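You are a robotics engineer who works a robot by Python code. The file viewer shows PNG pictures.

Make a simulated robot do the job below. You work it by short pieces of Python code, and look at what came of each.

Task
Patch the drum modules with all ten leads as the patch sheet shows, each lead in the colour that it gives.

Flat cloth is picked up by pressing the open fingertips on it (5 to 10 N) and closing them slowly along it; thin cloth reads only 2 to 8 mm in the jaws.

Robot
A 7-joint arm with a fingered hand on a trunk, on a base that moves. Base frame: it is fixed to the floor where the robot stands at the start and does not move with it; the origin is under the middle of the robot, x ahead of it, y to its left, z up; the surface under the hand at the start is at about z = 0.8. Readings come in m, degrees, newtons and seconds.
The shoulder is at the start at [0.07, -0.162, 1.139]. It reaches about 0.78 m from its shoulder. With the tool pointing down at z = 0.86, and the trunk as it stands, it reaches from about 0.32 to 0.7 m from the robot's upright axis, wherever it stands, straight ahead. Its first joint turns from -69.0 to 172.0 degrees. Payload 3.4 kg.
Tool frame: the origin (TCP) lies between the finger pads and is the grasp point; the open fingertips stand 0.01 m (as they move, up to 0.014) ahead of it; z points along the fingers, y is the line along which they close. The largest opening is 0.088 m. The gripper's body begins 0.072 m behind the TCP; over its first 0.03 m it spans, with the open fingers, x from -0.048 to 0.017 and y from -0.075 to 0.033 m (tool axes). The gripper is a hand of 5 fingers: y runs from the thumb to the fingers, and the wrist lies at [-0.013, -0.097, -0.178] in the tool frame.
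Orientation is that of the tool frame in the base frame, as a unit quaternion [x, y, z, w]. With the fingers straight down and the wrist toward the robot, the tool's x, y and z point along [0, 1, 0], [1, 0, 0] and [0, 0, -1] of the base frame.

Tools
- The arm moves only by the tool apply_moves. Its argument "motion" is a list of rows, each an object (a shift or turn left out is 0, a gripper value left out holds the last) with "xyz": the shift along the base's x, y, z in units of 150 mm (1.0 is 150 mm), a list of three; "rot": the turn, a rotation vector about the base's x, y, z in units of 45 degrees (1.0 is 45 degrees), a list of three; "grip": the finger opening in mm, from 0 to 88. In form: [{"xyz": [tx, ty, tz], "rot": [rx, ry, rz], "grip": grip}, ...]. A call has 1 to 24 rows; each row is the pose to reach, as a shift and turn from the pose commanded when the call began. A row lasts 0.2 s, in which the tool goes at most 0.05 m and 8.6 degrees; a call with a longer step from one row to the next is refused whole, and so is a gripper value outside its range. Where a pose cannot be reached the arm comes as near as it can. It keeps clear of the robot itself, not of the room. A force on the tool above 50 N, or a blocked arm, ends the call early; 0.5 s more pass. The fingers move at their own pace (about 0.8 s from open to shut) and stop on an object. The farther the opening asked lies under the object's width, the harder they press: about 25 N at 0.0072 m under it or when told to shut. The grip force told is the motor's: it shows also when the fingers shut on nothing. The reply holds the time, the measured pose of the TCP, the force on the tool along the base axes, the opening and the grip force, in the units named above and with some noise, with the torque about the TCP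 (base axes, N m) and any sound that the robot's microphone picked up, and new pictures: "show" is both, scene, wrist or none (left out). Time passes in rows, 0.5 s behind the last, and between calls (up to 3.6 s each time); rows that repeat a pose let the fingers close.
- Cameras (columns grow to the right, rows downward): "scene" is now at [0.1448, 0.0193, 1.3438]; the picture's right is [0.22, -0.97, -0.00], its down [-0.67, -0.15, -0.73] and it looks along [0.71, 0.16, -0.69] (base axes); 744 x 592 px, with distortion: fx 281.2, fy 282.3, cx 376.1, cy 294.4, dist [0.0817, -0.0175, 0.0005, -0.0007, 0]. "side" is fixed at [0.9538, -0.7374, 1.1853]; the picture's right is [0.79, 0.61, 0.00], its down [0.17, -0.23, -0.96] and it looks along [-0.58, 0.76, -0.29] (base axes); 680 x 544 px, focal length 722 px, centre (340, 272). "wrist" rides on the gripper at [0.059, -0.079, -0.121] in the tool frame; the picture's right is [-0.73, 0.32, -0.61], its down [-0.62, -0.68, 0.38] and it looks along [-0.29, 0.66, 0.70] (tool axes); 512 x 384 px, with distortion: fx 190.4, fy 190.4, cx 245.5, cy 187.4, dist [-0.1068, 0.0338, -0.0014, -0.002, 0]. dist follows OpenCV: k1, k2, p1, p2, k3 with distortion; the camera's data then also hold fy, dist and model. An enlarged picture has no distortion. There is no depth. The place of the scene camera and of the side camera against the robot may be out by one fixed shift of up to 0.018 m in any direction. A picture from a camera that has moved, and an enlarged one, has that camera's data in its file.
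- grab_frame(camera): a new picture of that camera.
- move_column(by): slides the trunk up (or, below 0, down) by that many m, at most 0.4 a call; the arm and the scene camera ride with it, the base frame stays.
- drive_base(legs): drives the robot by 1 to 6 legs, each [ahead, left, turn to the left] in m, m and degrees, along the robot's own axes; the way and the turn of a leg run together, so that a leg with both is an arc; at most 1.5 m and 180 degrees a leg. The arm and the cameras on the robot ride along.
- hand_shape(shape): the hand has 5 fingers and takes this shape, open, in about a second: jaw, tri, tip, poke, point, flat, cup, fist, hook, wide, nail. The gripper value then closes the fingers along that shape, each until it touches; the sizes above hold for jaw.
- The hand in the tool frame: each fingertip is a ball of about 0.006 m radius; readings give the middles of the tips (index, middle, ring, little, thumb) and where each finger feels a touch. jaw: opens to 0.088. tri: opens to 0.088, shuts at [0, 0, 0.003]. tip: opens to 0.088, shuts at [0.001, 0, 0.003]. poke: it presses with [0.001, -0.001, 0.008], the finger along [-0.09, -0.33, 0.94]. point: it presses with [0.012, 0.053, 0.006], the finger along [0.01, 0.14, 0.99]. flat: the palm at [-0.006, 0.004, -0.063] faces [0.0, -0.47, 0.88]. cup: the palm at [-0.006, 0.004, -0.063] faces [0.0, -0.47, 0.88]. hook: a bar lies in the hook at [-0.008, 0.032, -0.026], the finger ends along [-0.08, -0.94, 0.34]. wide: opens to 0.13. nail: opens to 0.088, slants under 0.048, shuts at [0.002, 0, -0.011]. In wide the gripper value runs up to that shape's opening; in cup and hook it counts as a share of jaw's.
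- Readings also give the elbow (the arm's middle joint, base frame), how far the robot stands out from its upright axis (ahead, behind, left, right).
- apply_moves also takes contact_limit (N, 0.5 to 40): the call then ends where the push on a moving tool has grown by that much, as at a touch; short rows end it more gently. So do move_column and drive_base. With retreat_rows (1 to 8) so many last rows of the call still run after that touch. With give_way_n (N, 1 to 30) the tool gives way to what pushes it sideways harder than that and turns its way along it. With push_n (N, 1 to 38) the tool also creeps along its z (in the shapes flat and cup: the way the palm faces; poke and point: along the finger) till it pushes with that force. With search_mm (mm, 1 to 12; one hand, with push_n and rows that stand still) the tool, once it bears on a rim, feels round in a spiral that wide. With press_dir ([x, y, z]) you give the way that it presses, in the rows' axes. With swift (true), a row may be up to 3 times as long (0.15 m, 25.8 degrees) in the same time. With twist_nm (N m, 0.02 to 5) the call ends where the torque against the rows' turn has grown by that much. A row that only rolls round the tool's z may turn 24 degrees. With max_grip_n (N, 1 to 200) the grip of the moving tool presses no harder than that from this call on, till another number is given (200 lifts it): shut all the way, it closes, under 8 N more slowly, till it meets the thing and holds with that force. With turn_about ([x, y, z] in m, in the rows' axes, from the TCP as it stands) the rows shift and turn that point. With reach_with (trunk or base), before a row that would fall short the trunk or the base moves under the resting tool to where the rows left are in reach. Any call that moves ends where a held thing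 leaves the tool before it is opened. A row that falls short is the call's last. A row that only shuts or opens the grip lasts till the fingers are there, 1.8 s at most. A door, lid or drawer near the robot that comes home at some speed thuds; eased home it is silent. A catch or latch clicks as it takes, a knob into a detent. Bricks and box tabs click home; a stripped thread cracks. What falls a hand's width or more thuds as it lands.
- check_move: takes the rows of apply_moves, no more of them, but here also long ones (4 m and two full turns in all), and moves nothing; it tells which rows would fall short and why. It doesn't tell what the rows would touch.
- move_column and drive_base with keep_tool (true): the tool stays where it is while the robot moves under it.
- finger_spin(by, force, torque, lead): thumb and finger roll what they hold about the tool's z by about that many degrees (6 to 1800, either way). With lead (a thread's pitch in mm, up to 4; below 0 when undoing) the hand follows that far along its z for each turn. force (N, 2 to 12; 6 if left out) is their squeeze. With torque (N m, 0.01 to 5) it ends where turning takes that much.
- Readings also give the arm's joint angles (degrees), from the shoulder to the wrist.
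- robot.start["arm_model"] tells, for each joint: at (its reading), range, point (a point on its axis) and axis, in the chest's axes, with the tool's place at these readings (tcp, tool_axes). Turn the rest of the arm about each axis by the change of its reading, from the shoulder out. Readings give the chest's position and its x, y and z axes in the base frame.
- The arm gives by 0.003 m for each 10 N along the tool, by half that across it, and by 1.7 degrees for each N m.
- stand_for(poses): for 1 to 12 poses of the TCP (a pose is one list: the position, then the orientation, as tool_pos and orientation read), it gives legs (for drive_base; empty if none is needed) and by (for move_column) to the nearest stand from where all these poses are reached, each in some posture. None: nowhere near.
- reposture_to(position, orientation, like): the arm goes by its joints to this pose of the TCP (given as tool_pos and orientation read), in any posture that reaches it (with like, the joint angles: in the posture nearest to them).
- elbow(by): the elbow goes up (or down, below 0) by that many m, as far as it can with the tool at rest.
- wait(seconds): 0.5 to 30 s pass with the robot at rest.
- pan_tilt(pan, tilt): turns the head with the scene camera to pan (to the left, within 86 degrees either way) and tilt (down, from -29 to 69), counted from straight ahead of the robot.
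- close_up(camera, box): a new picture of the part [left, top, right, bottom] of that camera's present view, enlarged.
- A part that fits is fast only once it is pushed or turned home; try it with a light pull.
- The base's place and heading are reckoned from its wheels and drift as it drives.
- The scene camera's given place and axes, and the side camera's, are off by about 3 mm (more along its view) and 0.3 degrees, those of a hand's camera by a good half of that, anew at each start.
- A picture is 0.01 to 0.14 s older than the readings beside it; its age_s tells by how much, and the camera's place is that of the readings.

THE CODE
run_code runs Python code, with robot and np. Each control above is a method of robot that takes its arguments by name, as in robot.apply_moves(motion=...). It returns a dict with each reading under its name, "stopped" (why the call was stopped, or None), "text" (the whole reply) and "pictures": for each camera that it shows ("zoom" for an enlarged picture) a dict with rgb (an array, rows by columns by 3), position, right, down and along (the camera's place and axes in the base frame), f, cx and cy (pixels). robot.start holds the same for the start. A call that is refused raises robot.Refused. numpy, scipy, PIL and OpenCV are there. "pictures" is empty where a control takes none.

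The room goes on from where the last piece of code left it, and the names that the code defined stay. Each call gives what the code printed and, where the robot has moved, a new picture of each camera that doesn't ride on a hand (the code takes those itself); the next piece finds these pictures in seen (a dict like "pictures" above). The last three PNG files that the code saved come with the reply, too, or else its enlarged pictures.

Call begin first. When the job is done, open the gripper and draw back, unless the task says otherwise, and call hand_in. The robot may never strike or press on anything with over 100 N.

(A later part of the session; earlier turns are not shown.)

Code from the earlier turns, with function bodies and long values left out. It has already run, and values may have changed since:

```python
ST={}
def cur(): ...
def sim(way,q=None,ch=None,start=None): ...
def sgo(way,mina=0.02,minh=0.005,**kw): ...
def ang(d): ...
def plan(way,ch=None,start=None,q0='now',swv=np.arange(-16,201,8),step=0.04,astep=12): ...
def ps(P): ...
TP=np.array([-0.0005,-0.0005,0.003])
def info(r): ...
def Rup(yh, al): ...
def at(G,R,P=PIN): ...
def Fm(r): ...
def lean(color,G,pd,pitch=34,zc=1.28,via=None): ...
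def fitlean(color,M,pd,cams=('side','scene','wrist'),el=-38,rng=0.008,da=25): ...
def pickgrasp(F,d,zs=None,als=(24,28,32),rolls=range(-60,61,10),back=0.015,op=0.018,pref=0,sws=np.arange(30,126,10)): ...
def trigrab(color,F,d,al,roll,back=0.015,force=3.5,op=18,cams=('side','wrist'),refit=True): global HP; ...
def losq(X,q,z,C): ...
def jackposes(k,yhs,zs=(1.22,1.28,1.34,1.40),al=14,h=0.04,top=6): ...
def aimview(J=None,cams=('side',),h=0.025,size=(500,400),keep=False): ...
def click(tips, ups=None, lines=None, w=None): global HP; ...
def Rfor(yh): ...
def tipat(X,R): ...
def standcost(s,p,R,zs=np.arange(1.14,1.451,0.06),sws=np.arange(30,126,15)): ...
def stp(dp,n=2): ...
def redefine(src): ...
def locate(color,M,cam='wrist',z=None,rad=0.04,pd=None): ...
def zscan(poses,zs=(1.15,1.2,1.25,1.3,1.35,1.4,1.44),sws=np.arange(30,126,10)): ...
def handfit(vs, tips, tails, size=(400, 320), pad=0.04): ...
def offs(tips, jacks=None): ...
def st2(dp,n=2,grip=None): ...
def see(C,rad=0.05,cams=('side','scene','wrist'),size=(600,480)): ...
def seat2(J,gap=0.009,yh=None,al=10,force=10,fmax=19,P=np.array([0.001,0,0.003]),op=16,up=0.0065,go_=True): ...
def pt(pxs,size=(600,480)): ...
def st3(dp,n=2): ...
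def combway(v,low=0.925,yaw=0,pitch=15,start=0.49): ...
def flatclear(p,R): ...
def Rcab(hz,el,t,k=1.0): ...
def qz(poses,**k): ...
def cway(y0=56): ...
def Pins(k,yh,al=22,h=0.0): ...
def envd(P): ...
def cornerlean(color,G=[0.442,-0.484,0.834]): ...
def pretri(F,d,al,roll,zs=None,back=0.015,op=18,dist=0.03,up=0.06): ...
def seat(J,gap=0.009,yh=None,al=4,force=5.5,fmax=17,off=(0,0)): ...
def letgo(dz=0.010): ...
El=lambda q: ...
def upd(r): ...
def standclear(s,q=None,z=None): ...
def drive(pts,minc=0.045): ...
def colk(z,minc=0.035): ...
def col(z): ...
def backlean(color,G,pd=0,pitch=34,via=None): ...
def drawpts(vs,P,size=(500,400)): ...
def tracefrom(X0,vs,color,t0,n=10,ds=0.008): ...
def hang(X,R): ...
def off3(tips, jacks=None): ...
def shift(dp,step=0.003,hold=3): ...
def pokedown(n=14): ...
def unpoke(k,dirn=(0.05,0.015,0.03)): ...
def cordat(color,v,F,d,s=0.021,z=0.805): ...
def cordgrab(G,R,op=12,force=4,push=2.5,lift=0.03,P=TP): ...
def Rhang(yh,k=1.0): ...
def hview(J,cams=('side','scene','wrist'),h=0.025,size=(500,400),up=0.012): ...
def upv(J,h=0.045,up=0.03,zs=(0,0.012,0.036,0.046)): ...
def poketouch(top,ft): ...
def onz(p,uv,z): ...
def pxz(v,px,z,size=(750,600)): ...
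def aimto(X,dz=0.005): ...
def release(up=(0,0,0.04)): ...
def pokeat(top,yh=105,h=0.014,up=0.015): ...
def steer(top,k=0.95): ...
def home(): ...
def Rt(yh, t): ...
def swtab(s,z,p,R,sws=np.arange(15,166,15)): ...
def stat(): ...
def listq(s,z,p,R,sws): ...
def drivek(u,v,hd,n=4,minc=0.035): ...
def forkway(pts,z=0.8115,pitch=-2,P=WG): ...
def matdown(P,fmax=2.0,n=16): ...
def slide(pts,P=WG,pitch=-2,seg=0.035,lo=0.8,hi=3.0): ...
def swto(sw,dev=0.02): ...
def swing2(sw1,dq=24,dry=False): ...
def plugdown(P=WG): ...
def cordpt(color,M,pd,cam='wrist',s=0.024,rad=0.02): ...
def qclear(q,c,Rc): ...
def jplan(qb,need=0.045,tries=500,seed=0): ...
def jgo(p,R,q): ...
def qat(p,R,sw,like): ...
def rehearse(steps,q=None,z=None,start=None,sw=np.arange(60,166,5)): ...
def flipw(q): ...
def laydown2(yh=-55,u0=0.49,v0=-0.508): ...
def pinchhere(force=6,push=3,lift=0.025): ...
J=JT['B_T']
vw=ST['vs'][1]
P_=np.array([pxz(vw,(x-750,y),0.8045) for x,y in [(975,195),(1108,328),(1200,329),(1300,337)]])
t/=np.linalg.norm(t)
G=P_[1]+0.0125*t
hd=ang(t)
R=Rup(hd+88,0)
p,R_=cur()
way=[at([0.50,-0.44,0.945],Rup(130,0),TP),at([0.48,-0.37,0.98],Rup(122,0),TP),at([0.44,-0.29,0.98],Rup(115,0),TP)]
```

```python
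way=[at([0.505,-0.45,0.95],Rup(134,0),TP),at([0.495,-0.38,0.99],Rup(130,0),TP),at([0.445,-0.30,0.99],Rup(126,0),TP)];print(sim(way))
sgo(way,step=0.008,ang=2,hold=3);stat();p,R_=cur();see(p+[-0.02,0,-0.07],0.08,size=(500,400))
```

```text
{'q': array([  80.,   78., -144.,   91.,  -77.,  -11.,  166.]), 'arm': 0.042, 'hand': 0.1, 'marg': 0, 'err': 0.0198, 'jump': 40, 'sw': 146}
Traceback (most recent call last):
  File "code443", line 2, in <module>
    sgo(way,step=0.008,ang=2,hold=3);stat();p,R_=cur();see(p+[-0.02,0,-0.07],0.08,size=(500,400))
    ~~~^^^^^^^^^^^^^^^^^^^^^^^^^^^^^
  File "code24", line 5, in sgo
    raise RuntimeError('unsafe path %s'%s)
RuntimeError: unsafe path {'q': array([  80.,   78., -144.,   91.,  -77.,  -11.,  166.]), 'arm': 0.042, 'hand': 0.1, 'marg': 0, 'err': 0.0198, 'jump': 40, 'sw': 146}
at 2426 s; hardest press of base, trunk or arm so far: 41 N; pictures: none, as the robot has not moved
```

```python
way=[at([0.503,-0.445,0.948],Rup(128,0),TP),at([0.49,-0.375,0.988],Rup(119,0),TP),at([0.445,-0.30,0.988],Rup(113,0),TP)];print(sim(way))
sgo(way,step=0.008,ang=2,hold=3);stat();p,R_=cur();see(p+[-0.02,0,-0.07],0.08,size=(500,400))
```

```text
{'q': array([  54.,   81., -113.,   95.,  -20.,  -15.,  114.]), 'arm': 0.043, 'hand': 0.104, 'marg': 7, 'err': 0.0, 'jump': 16, 'sw': 137}
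t=2433 tcp [ 0.4446 -0.3014  0.9875] F [ 0.2 -0.6 -0.1] w 0.0000 g 5.6 elb [ 0.577 -0.493  1.391] q [51, 82, -110, 95, -20, -16, 114] 
z 1.442 sw 137 clear [0.065 0.166] [51, 82, -110, 95, -20, -16, 114] [ 0.445 -0.301  0.987]
at 2433 s; hardest press of base, trunk or arm so far: 41 N; pictures: scene, side, a.png
```

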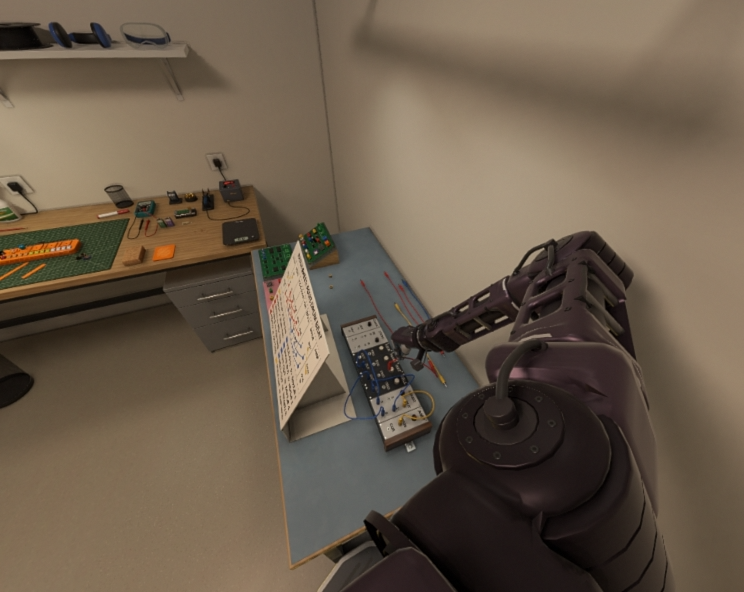

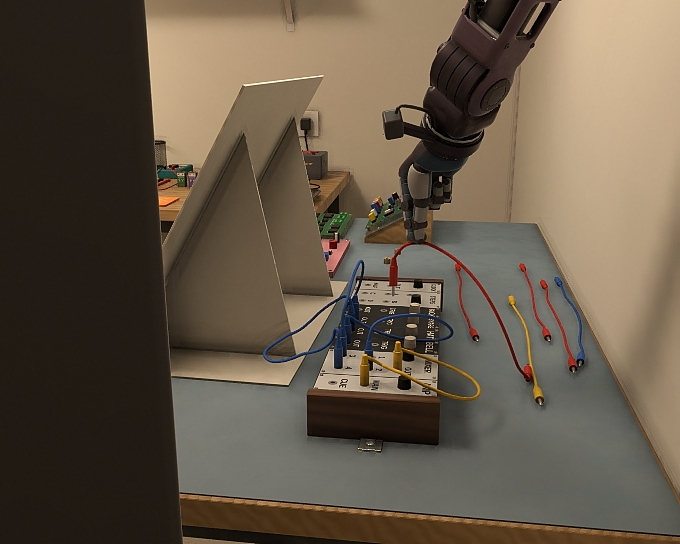

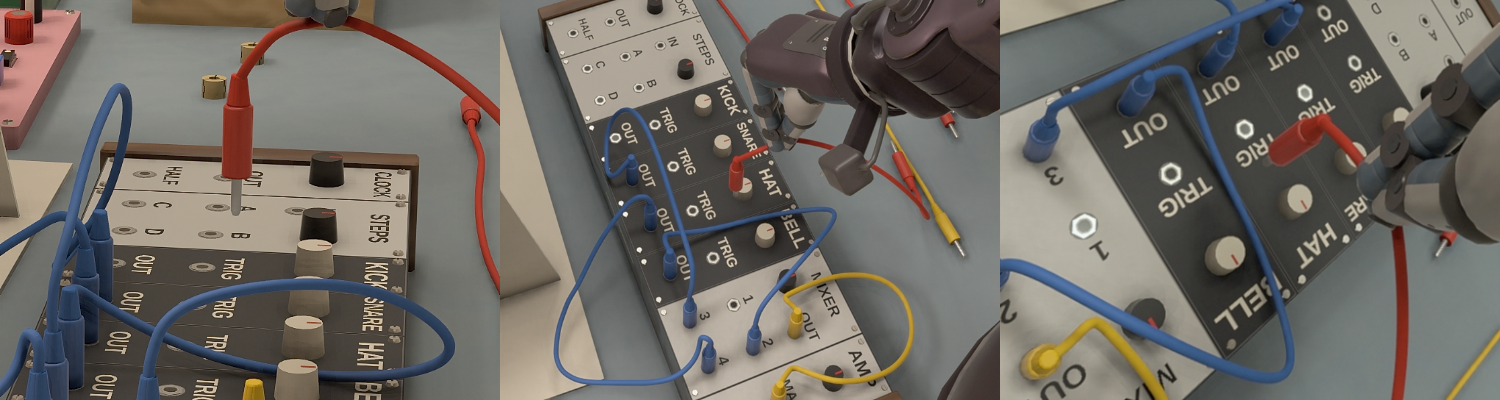

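```python
X,res=pt([(235,215),(733,198),(1267,165)],(500,400));print(X,res)
aimto(X+[0,0.002,0],0.012);stat();hview(J,h=0.03,up=0.018)
```

```text
[ 0.418  -0.2885  0.9077] [0.9 1.2 0.3]
z 1.440 sw 141 clear [0.087 0.13 ] [45, 73, -110, 90, -32, -20, 128] [ 0.424 -0.31   0.94 ]
side [248 339] scene [247 272] wrist [190 239]
at 2437 s; hardest press of base, trunk or arm so far: 41 N; pictures: scene, side, a.png
```

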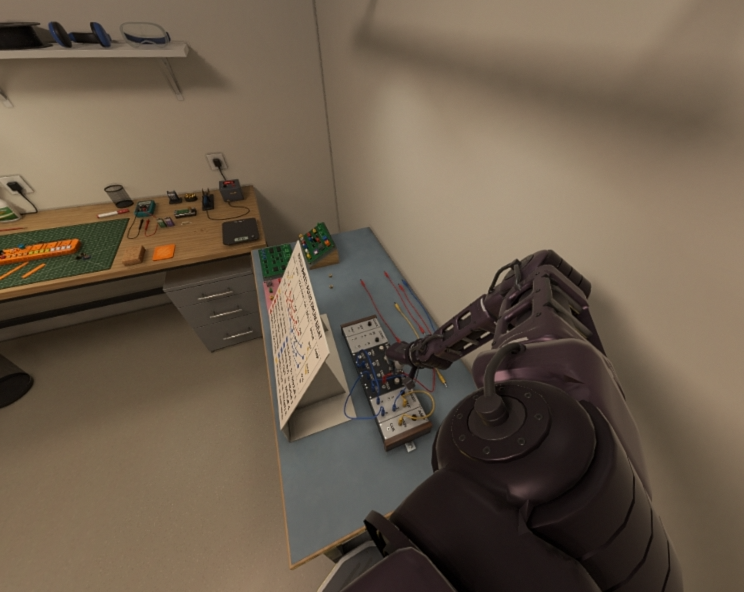

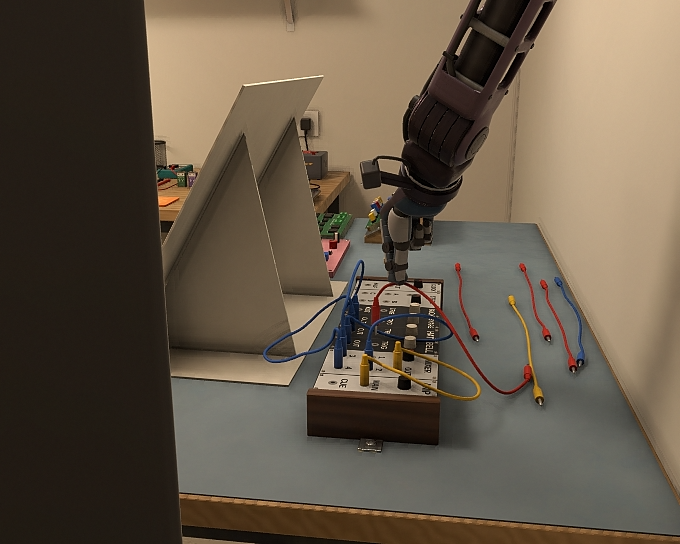

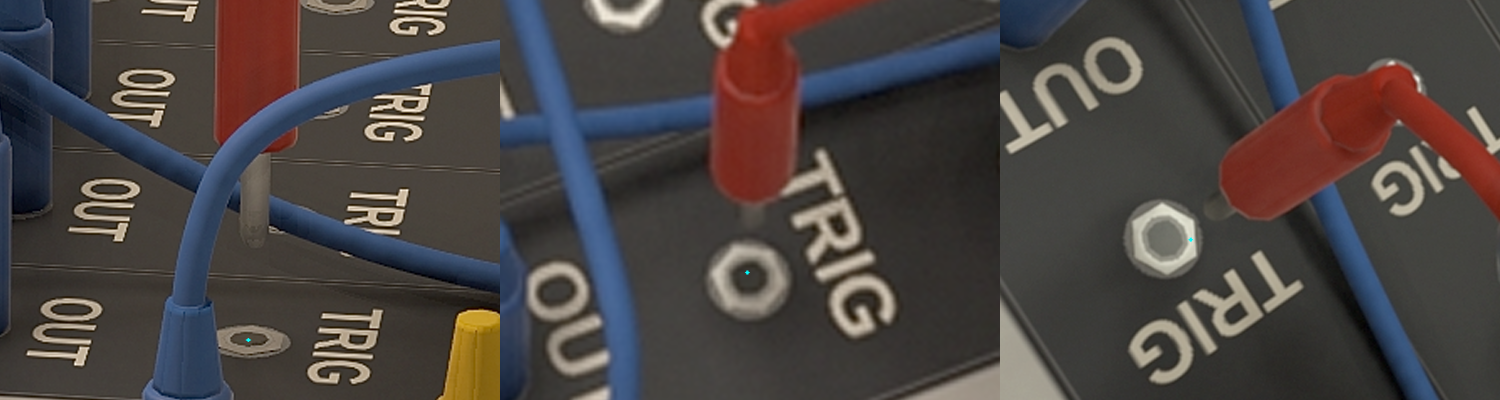

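```python
e=off3([(254,246),(251,226),(208,210)],[(249,340),(249,277),(164,237)])
shift([-e[0],-e[1],0.0025-e[2]],hold=4);hview(J,h=0.018,up=0.008)
```

```text
tip - jack [ 0.2  0.6 11.9] [0.1 0.1 0.1]
side [248 303] scene [248 253] wrist [205 230]
at 2438 s; hardest press of base, trunk or arm so far: 41 N; pictures: scene, side, a.png
```

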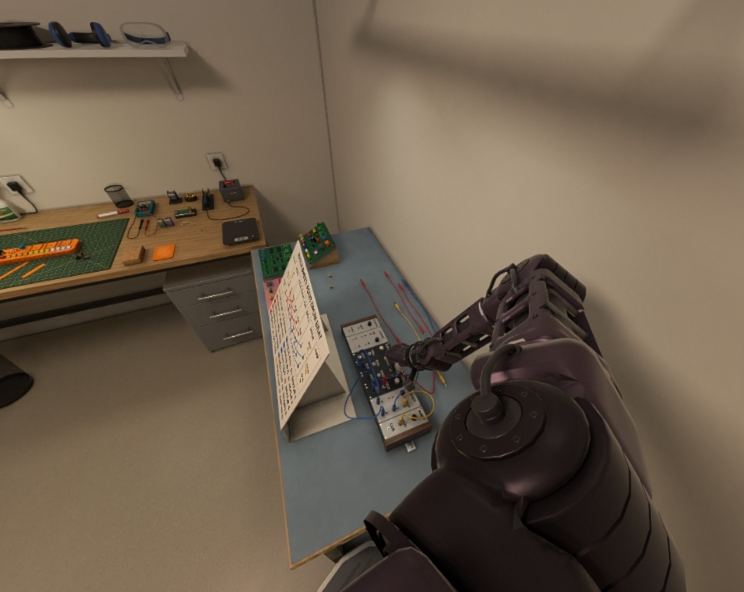

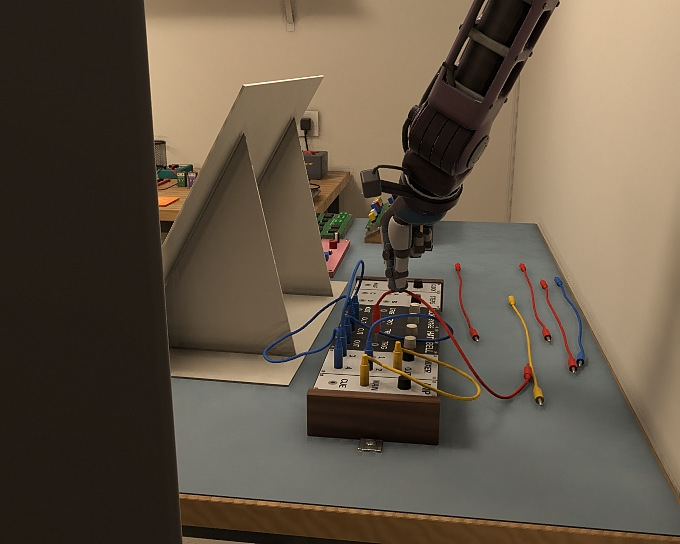

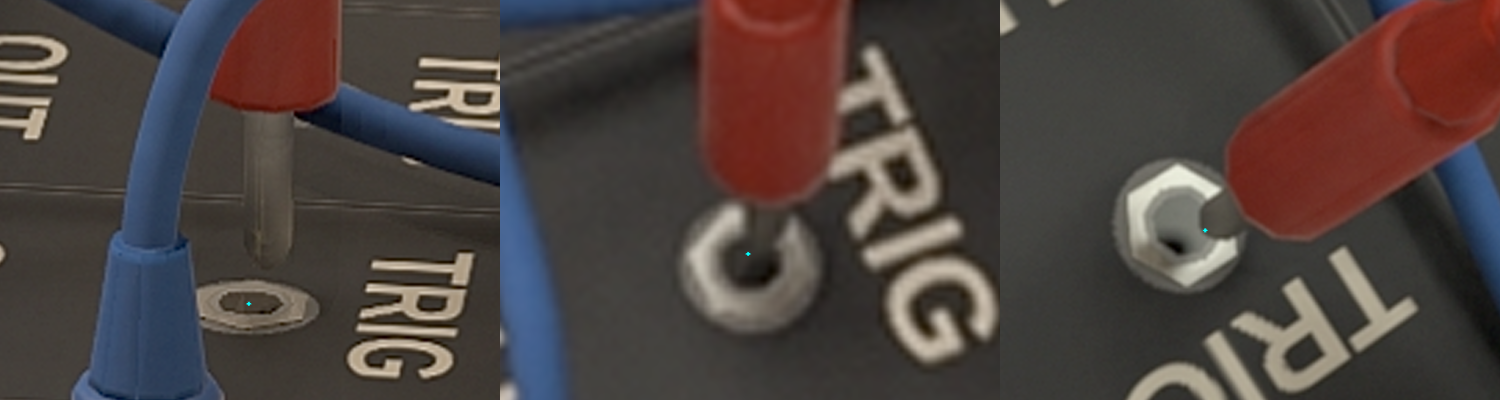

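```python
import inspect
print(J);stat();hview(J,h=0.018)
```

```text
[ 0.399  -0.297   0.8487]
z 1.440 sw 141 clear [0.09  0.121] [43, 72, -109, 88, -35, -20, 130] [ 0.424 -0.311  0.933]
side [248 355] scene [246 280] wrist [182 245]
at 2438 s; hardest press of base, trunk or arm so far: 41 N; pictures: a.png
```

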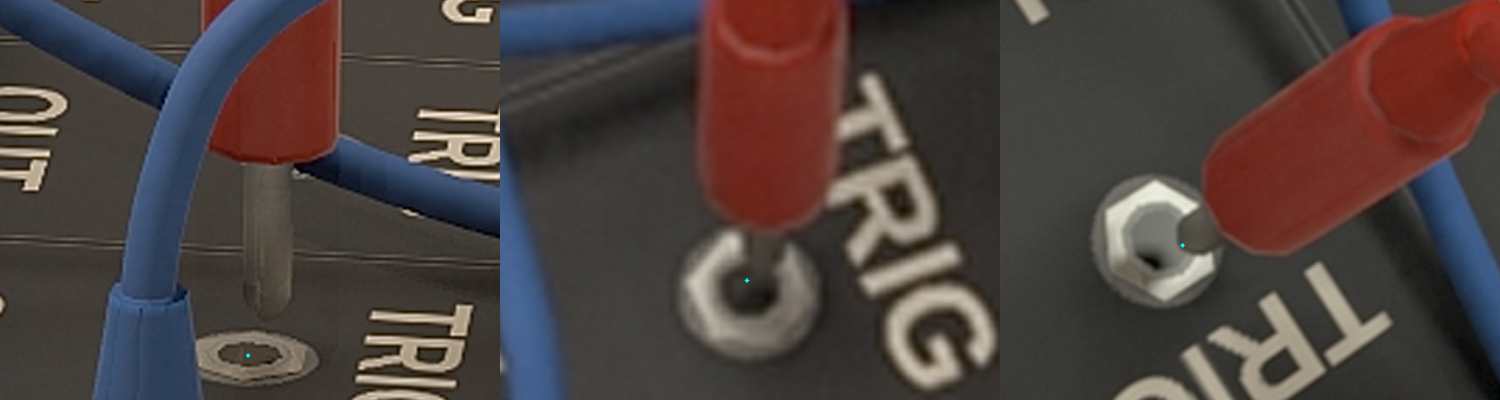

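```python
d=off3([(266,316),(263,270),(183,237)],[(249,355),(249,289),(158,241)])
r=shift([-d[0],-d[1],0],step=0.001);hview(J,h=0.018)
```

```text
tip - jack [ 0.9 -0.1  3.1] [0.3 0.3 0.3]
side [248 355] scene [246 280] wrist [182 244]
at 2439 s; hardest press of base, trunk or arm so far: 41 N; pictures: scene, side, a.png
```

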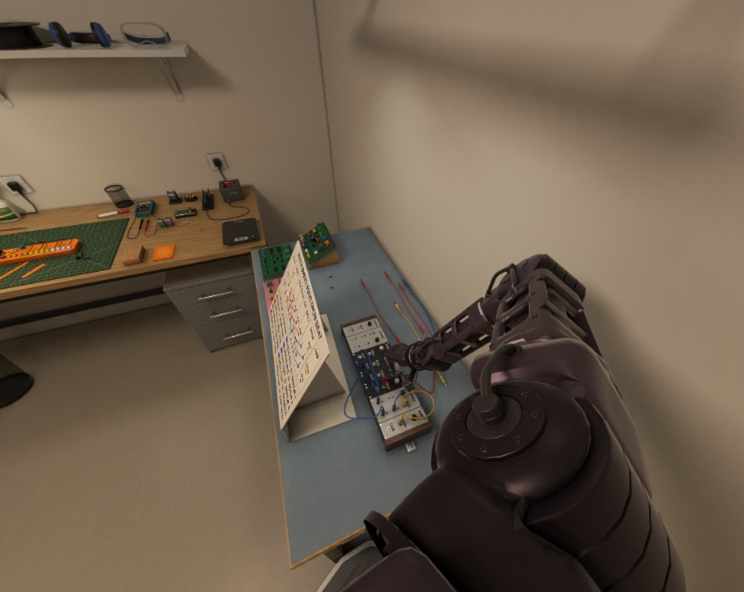

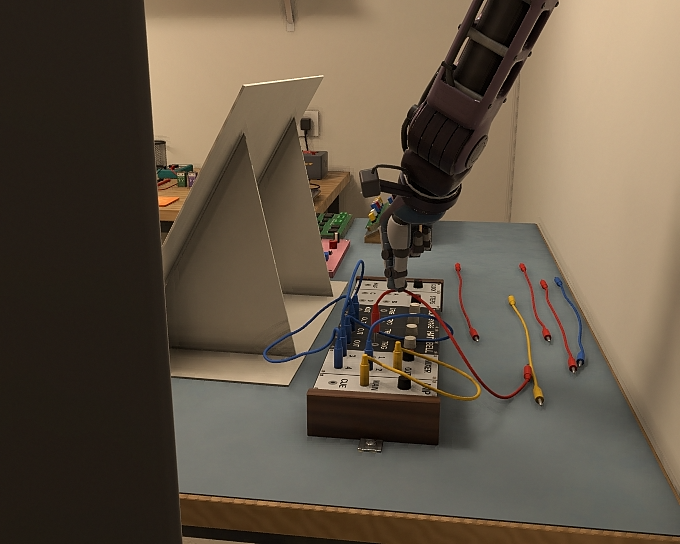

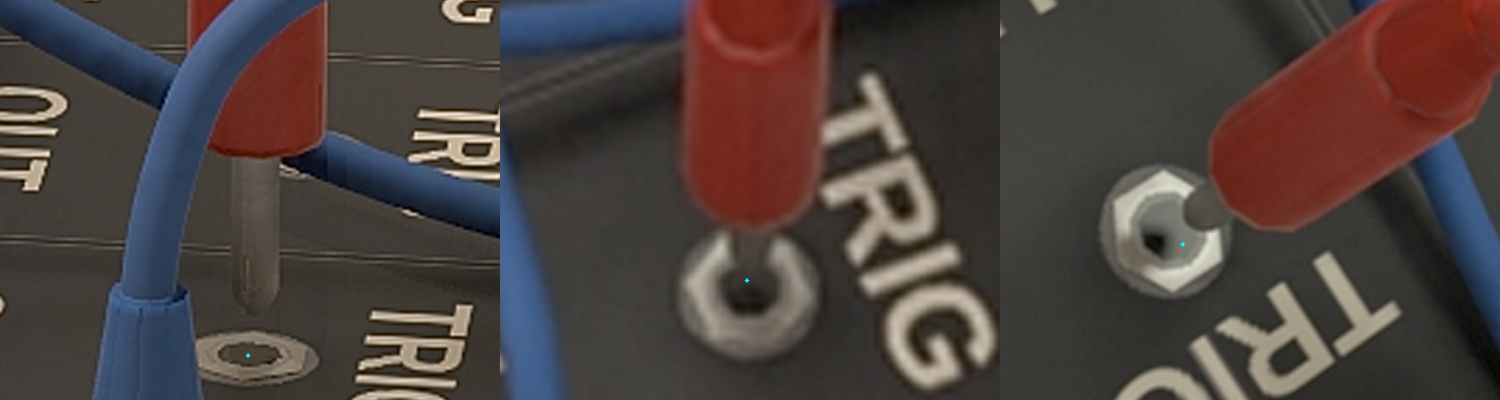

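```python
r=shift([-0.0002,0,-0.007],step=0.001);info(r);upv(J)
```

```text
w 0.0000 g 6.1 F [-0.2 -0.2 -0.4] tips [[7.6, -1.7, 1.8], [-5.6, 0.8, 3.8], [0.0, -2.7, 2.4]] touch [None, None, None]  
side [248 355] scene [246 280] wrist [180 245]
at 2441 s; hardest press of base, trunk or arm so far: 41 N; pictures: scene, side, a.png
```

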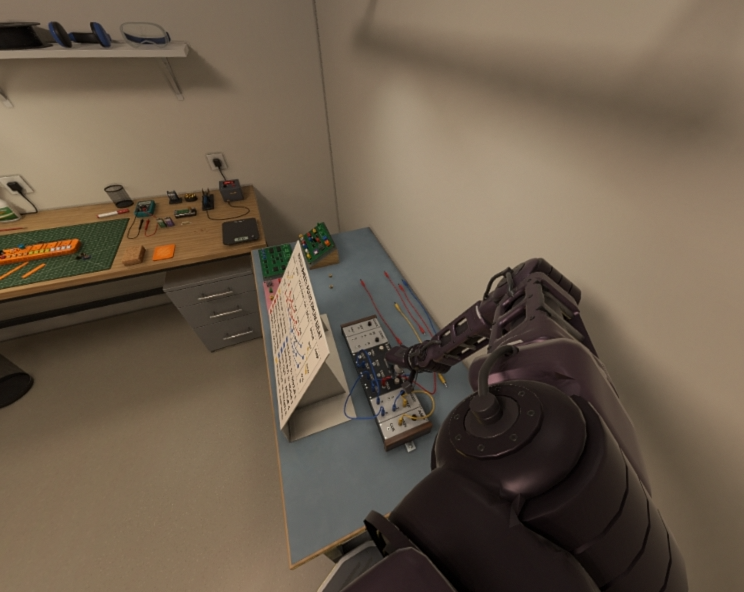

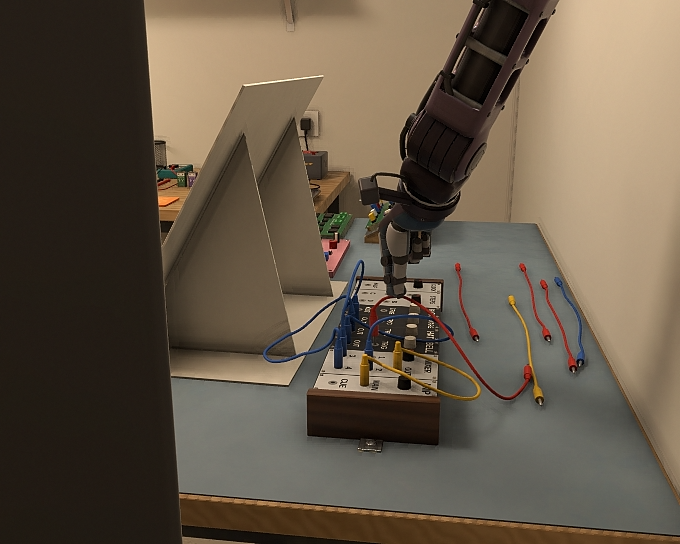

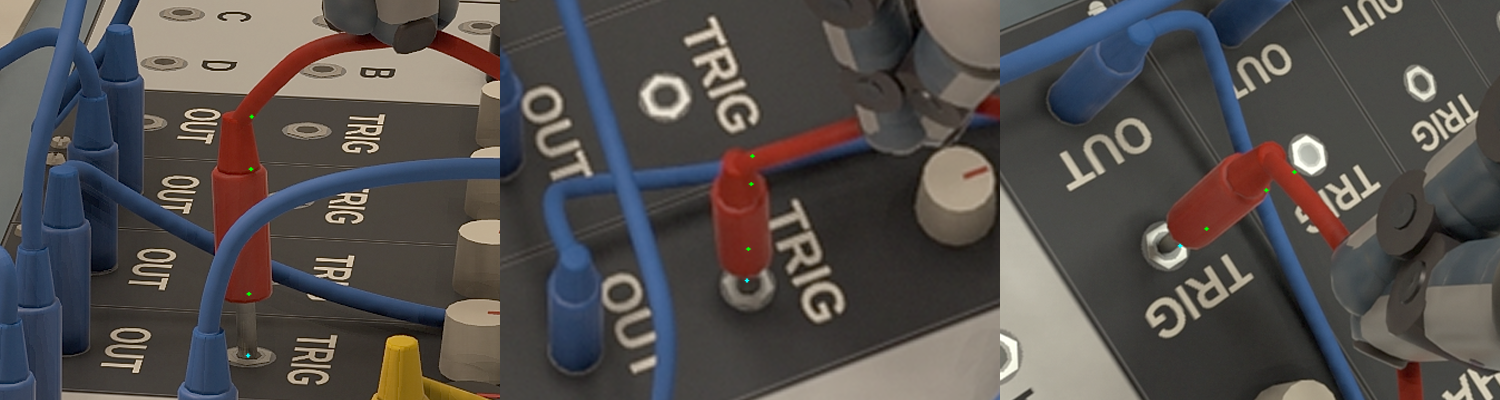

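```python
release();upv(J)
```

```text
w 0.0102 g 0.0 F [ 0.  -0.1 -0.7] tips [[7.3, 11.3, 4.9], [-6.5, 10.8, 2.4], [-0.4, -12.1, 2.0]] touch [None, None, None]  
side [248 355] scene [247 280] wrist [188 240]
at 2446 s; hardest press of base, trunk or arm so far: 41 N; pictures: scene, side, a.png
```

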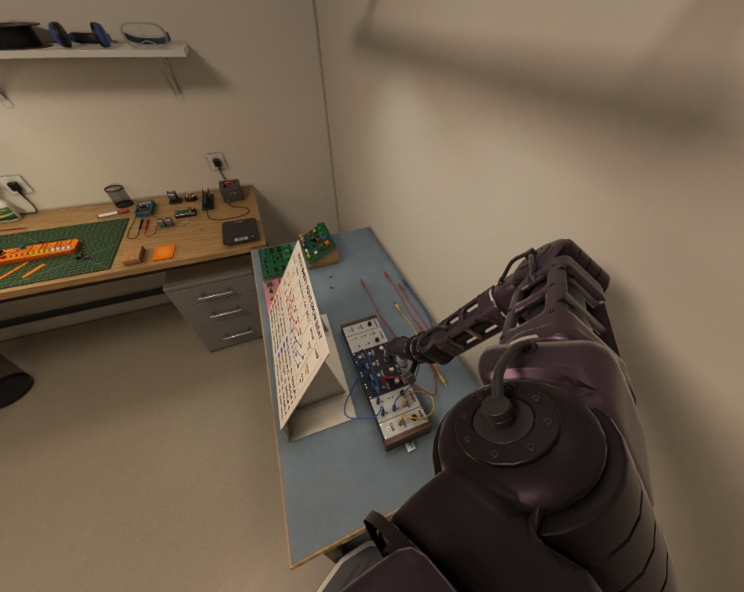

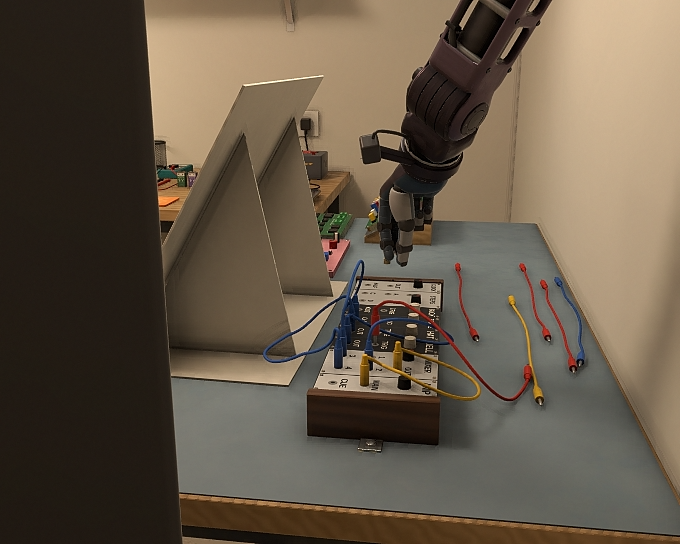

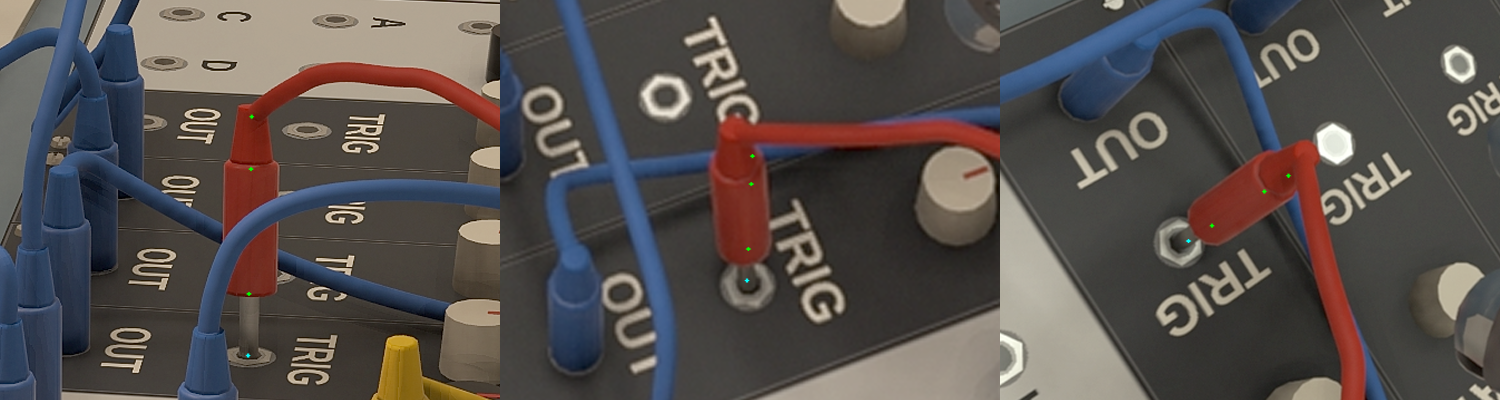

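```python
top=off3([(247,106),(232,124),(310,150)],[(249,356),(248,287),(178,241)])
pokeat(top,yh=105);stat()
```

```text
tip - jack [-1.1  8.4 45.3] [0.8 0.6 0.3]
{'q': array([  29.,   62., -101.,   77.,  -62.,  -42.,  163.]), 'arm': 0.074, 'hand': 0.094, 'marg': 9, 'err': 0.0, 'jump': 16, 'sw': 145}
t=2456 tcp [ 0.4007 -0.2905  0.9079] F [-0.1 -0.3 -0.2] w 0.0000 g 0.1 elb [ 0.527 -0.486  1.292] q [29, 62, -102, 76, -62, -42, 164] 
side [247 381] scene [246 293] wrist [155 287] 
z 1.442 sw 146 clear [0.116 0.094] [29, 62, -102, 76, -62, -42, 164] [ 0.401 -0.29   0.908]
at 2456 s; hardest press of base, trunk or arm so far: 41 N; pictures: scene, side, a.png
```

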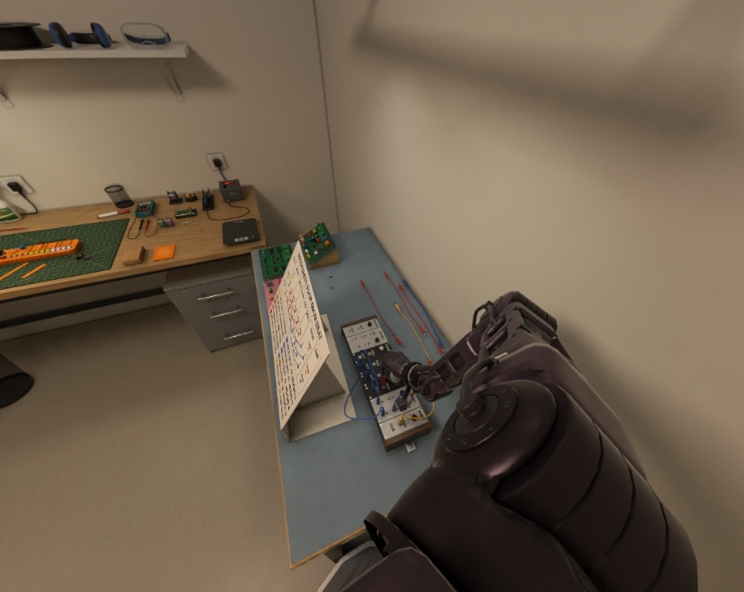

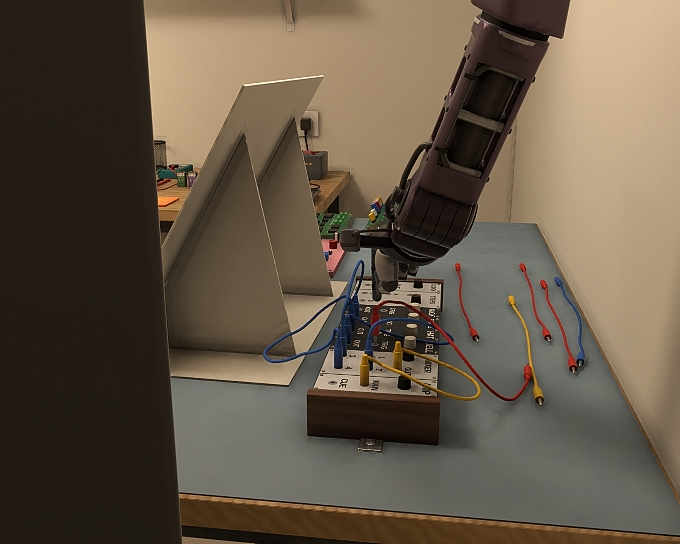

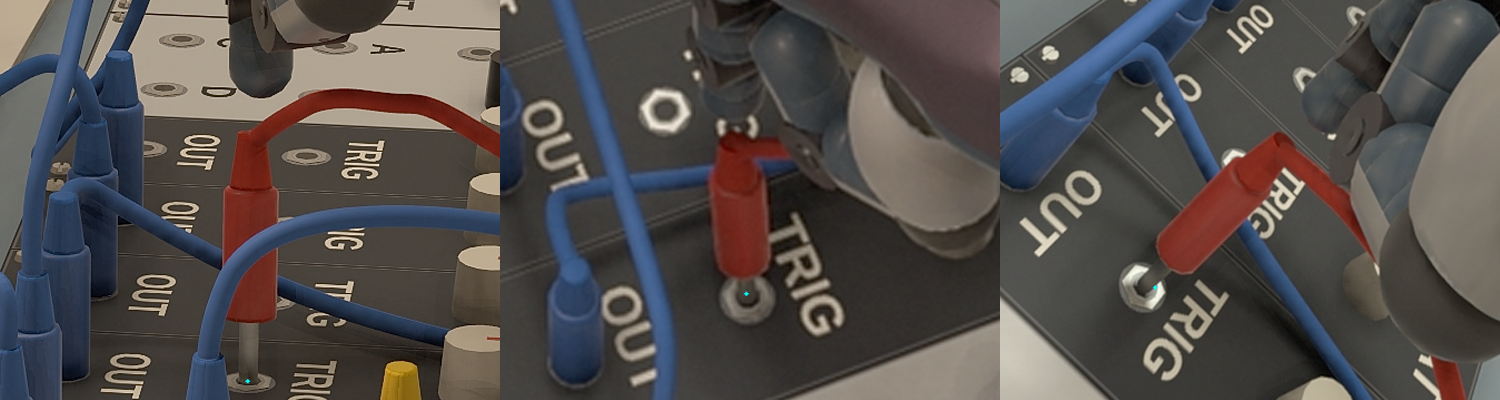

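```python
jk=[(249,382),(247,299),(143,287)]
top=off3([(247,132),(231,139),(281,139)],jk);ft=off3([(261,68),(231,88),(331,103)],jk)
ok=poketouch(top,ft);print(ok)
if ok: steer(top)
upv(J)
```

```text
tip - jack [-1.5  8.  45.4] [0.4 0.7 0.4]
tip - jack [ 0.3 11.8 56.3] [0.1 0.3 0.3]
ft [-4.4  5.7 57.3] F [-0.1  0.   0.1] None 
ft [-4.8  3.7 53.3] F [ 0.1  0.1 -0.2] None 
ft [-5.2  3.6 52.8] F [-0.2  0.9  0.2] None 
ft [-5.   4.7 51.8] F [-0.2  0.  -0.1] None 
ft [-5.2  5.5 51.8] F [-0.1  0.1  0.5] [ 1.5 -1.4 -5.1] 
ft [-3.8  5.4 51.6] F [-0.3 -0.4  1.2] [-0.2 -1.2 -5.4] 
ft [-4.   4.5 51.5] F [0.2 0.2 1.9] [ 0.1 -0.8 -6. ] 
True
ft [-4.2  3.1 49.9] F [ 0.3 -0.3  1.3] [ 0.5 -0.5 -4.9] 
ft [-2.4  0.6 51.6] F [0.2 0.1 1.5] [ 0.3  0.2 -6.5] 
ft [-1.6 -3.3 50.6] F [-0.1  0.3  1.8] [ 0.5  0.8 -5.3] 
ft [-1.7 -6.4 49.3] F [0.1 0.  1.5] [-0.7  0.8 -3.9] 
side [248 355] scene [246 280] wrist [164 279]
at 2466 s; hardest press of base, trunk or arm so far: 41 N; pictures: scene, side, a.png
```

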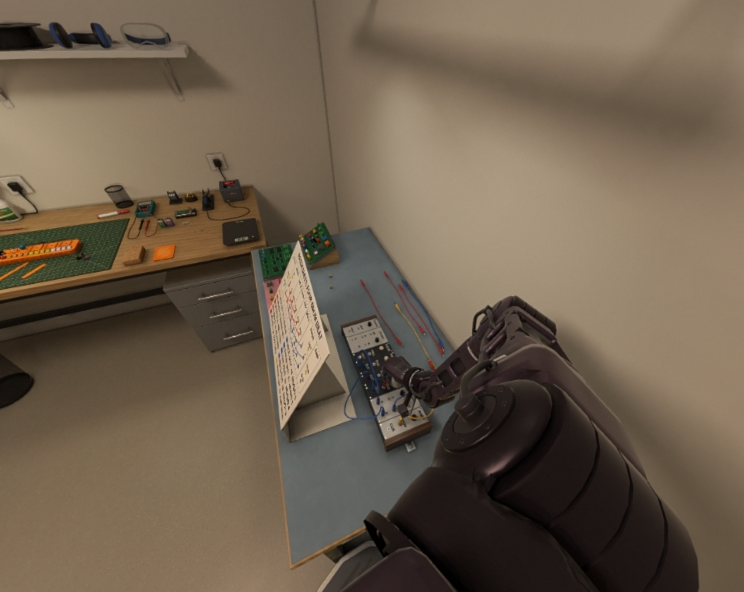

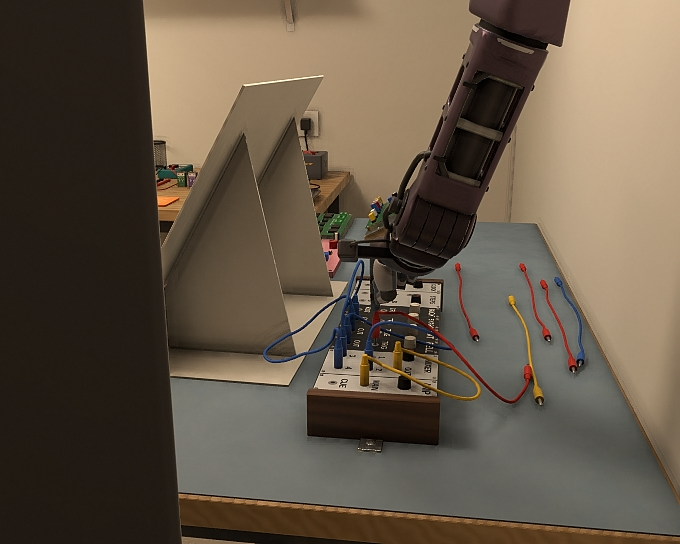

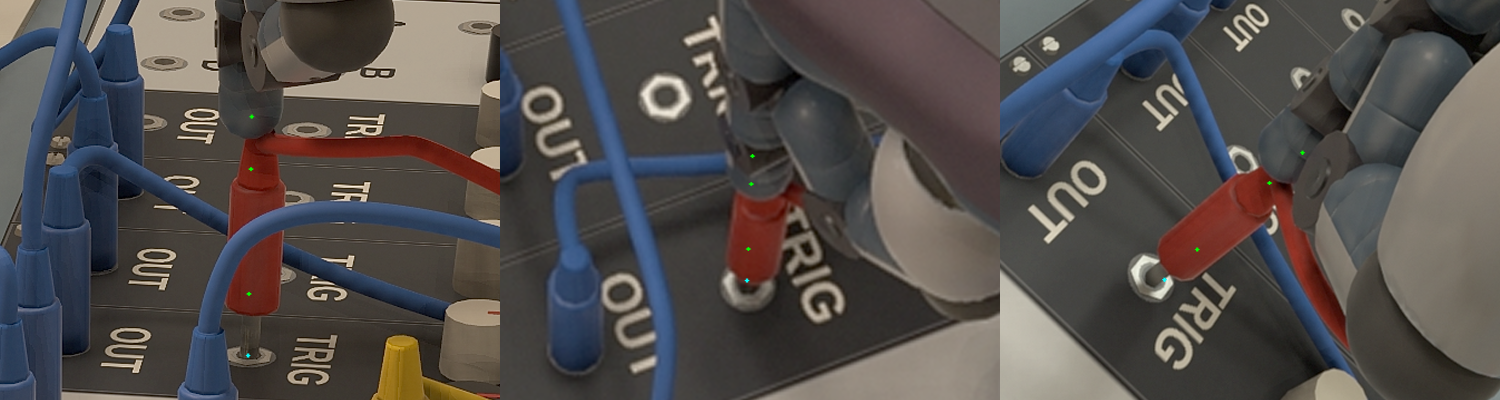

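```python
st3([-0.5,1.2,0]);ok=pokedown();print(ok)
if ok: home()
upv(J)
```

```text
ft [-4.2  1.4 49.3] F [-0.1 -0.1  1.2] [-0.5 -0.7 -4.8] 
ft [-3.4 -1.7 49.5] F [ 0.1 -0.2  2.3] [-0.4  0.1 -5.1] 
ft [-3.6 -0.6 49.9] F [ 0.1 -0.2  3. ] [ 1.9 -0.3 -4.5] 
ft [-1.5 -0.7 46.1] F [0.  0.1 2.9] [ 0.1 -0.5 -4. ] 
ft [-2.4 -2.4 45.3] F [-0.5 -0.4  5.3] [-0.2 -0.6 -3.4] 
ft [-1.7 -2.1 44.1] F [-0.2 -0.2  6. ] [-0.7 -0.9 -2.2] 
ft [-0.8 -1.6 41.9] F [-0.2  0.1  7.2] [ 0.7 -1.1 -2.2] 
ft [-1.8 -2.6 39.5] F [-0.5 -0.2  8. ] [-0.4 -0.2 -3.3] 
ft [-2.5 -2.2 39.2] F [-0.7  0.1  7.4] [ 0.2 -0.9 -2.5] snap
True
ft [-1.3 -3.4 40.5] F [-0.6 -0.1  7.1] [-0.9 -0.  -3. ] 
ft [-0.6 -3.4 39.6] F [-1.3  0.4  9.2] [-0.7 -0.6 -3.4] 
ft [-1.6 -2.6 40.2] F [-0.8  0.1 12. ] [ 0.1 -0.2 -3. ] 
side [248 355] scene [246 280] wrist [161 282]
at 2479 s; hardest press of base, trunk or arm so far: 41 N; pictures: scene, side, a.png
```

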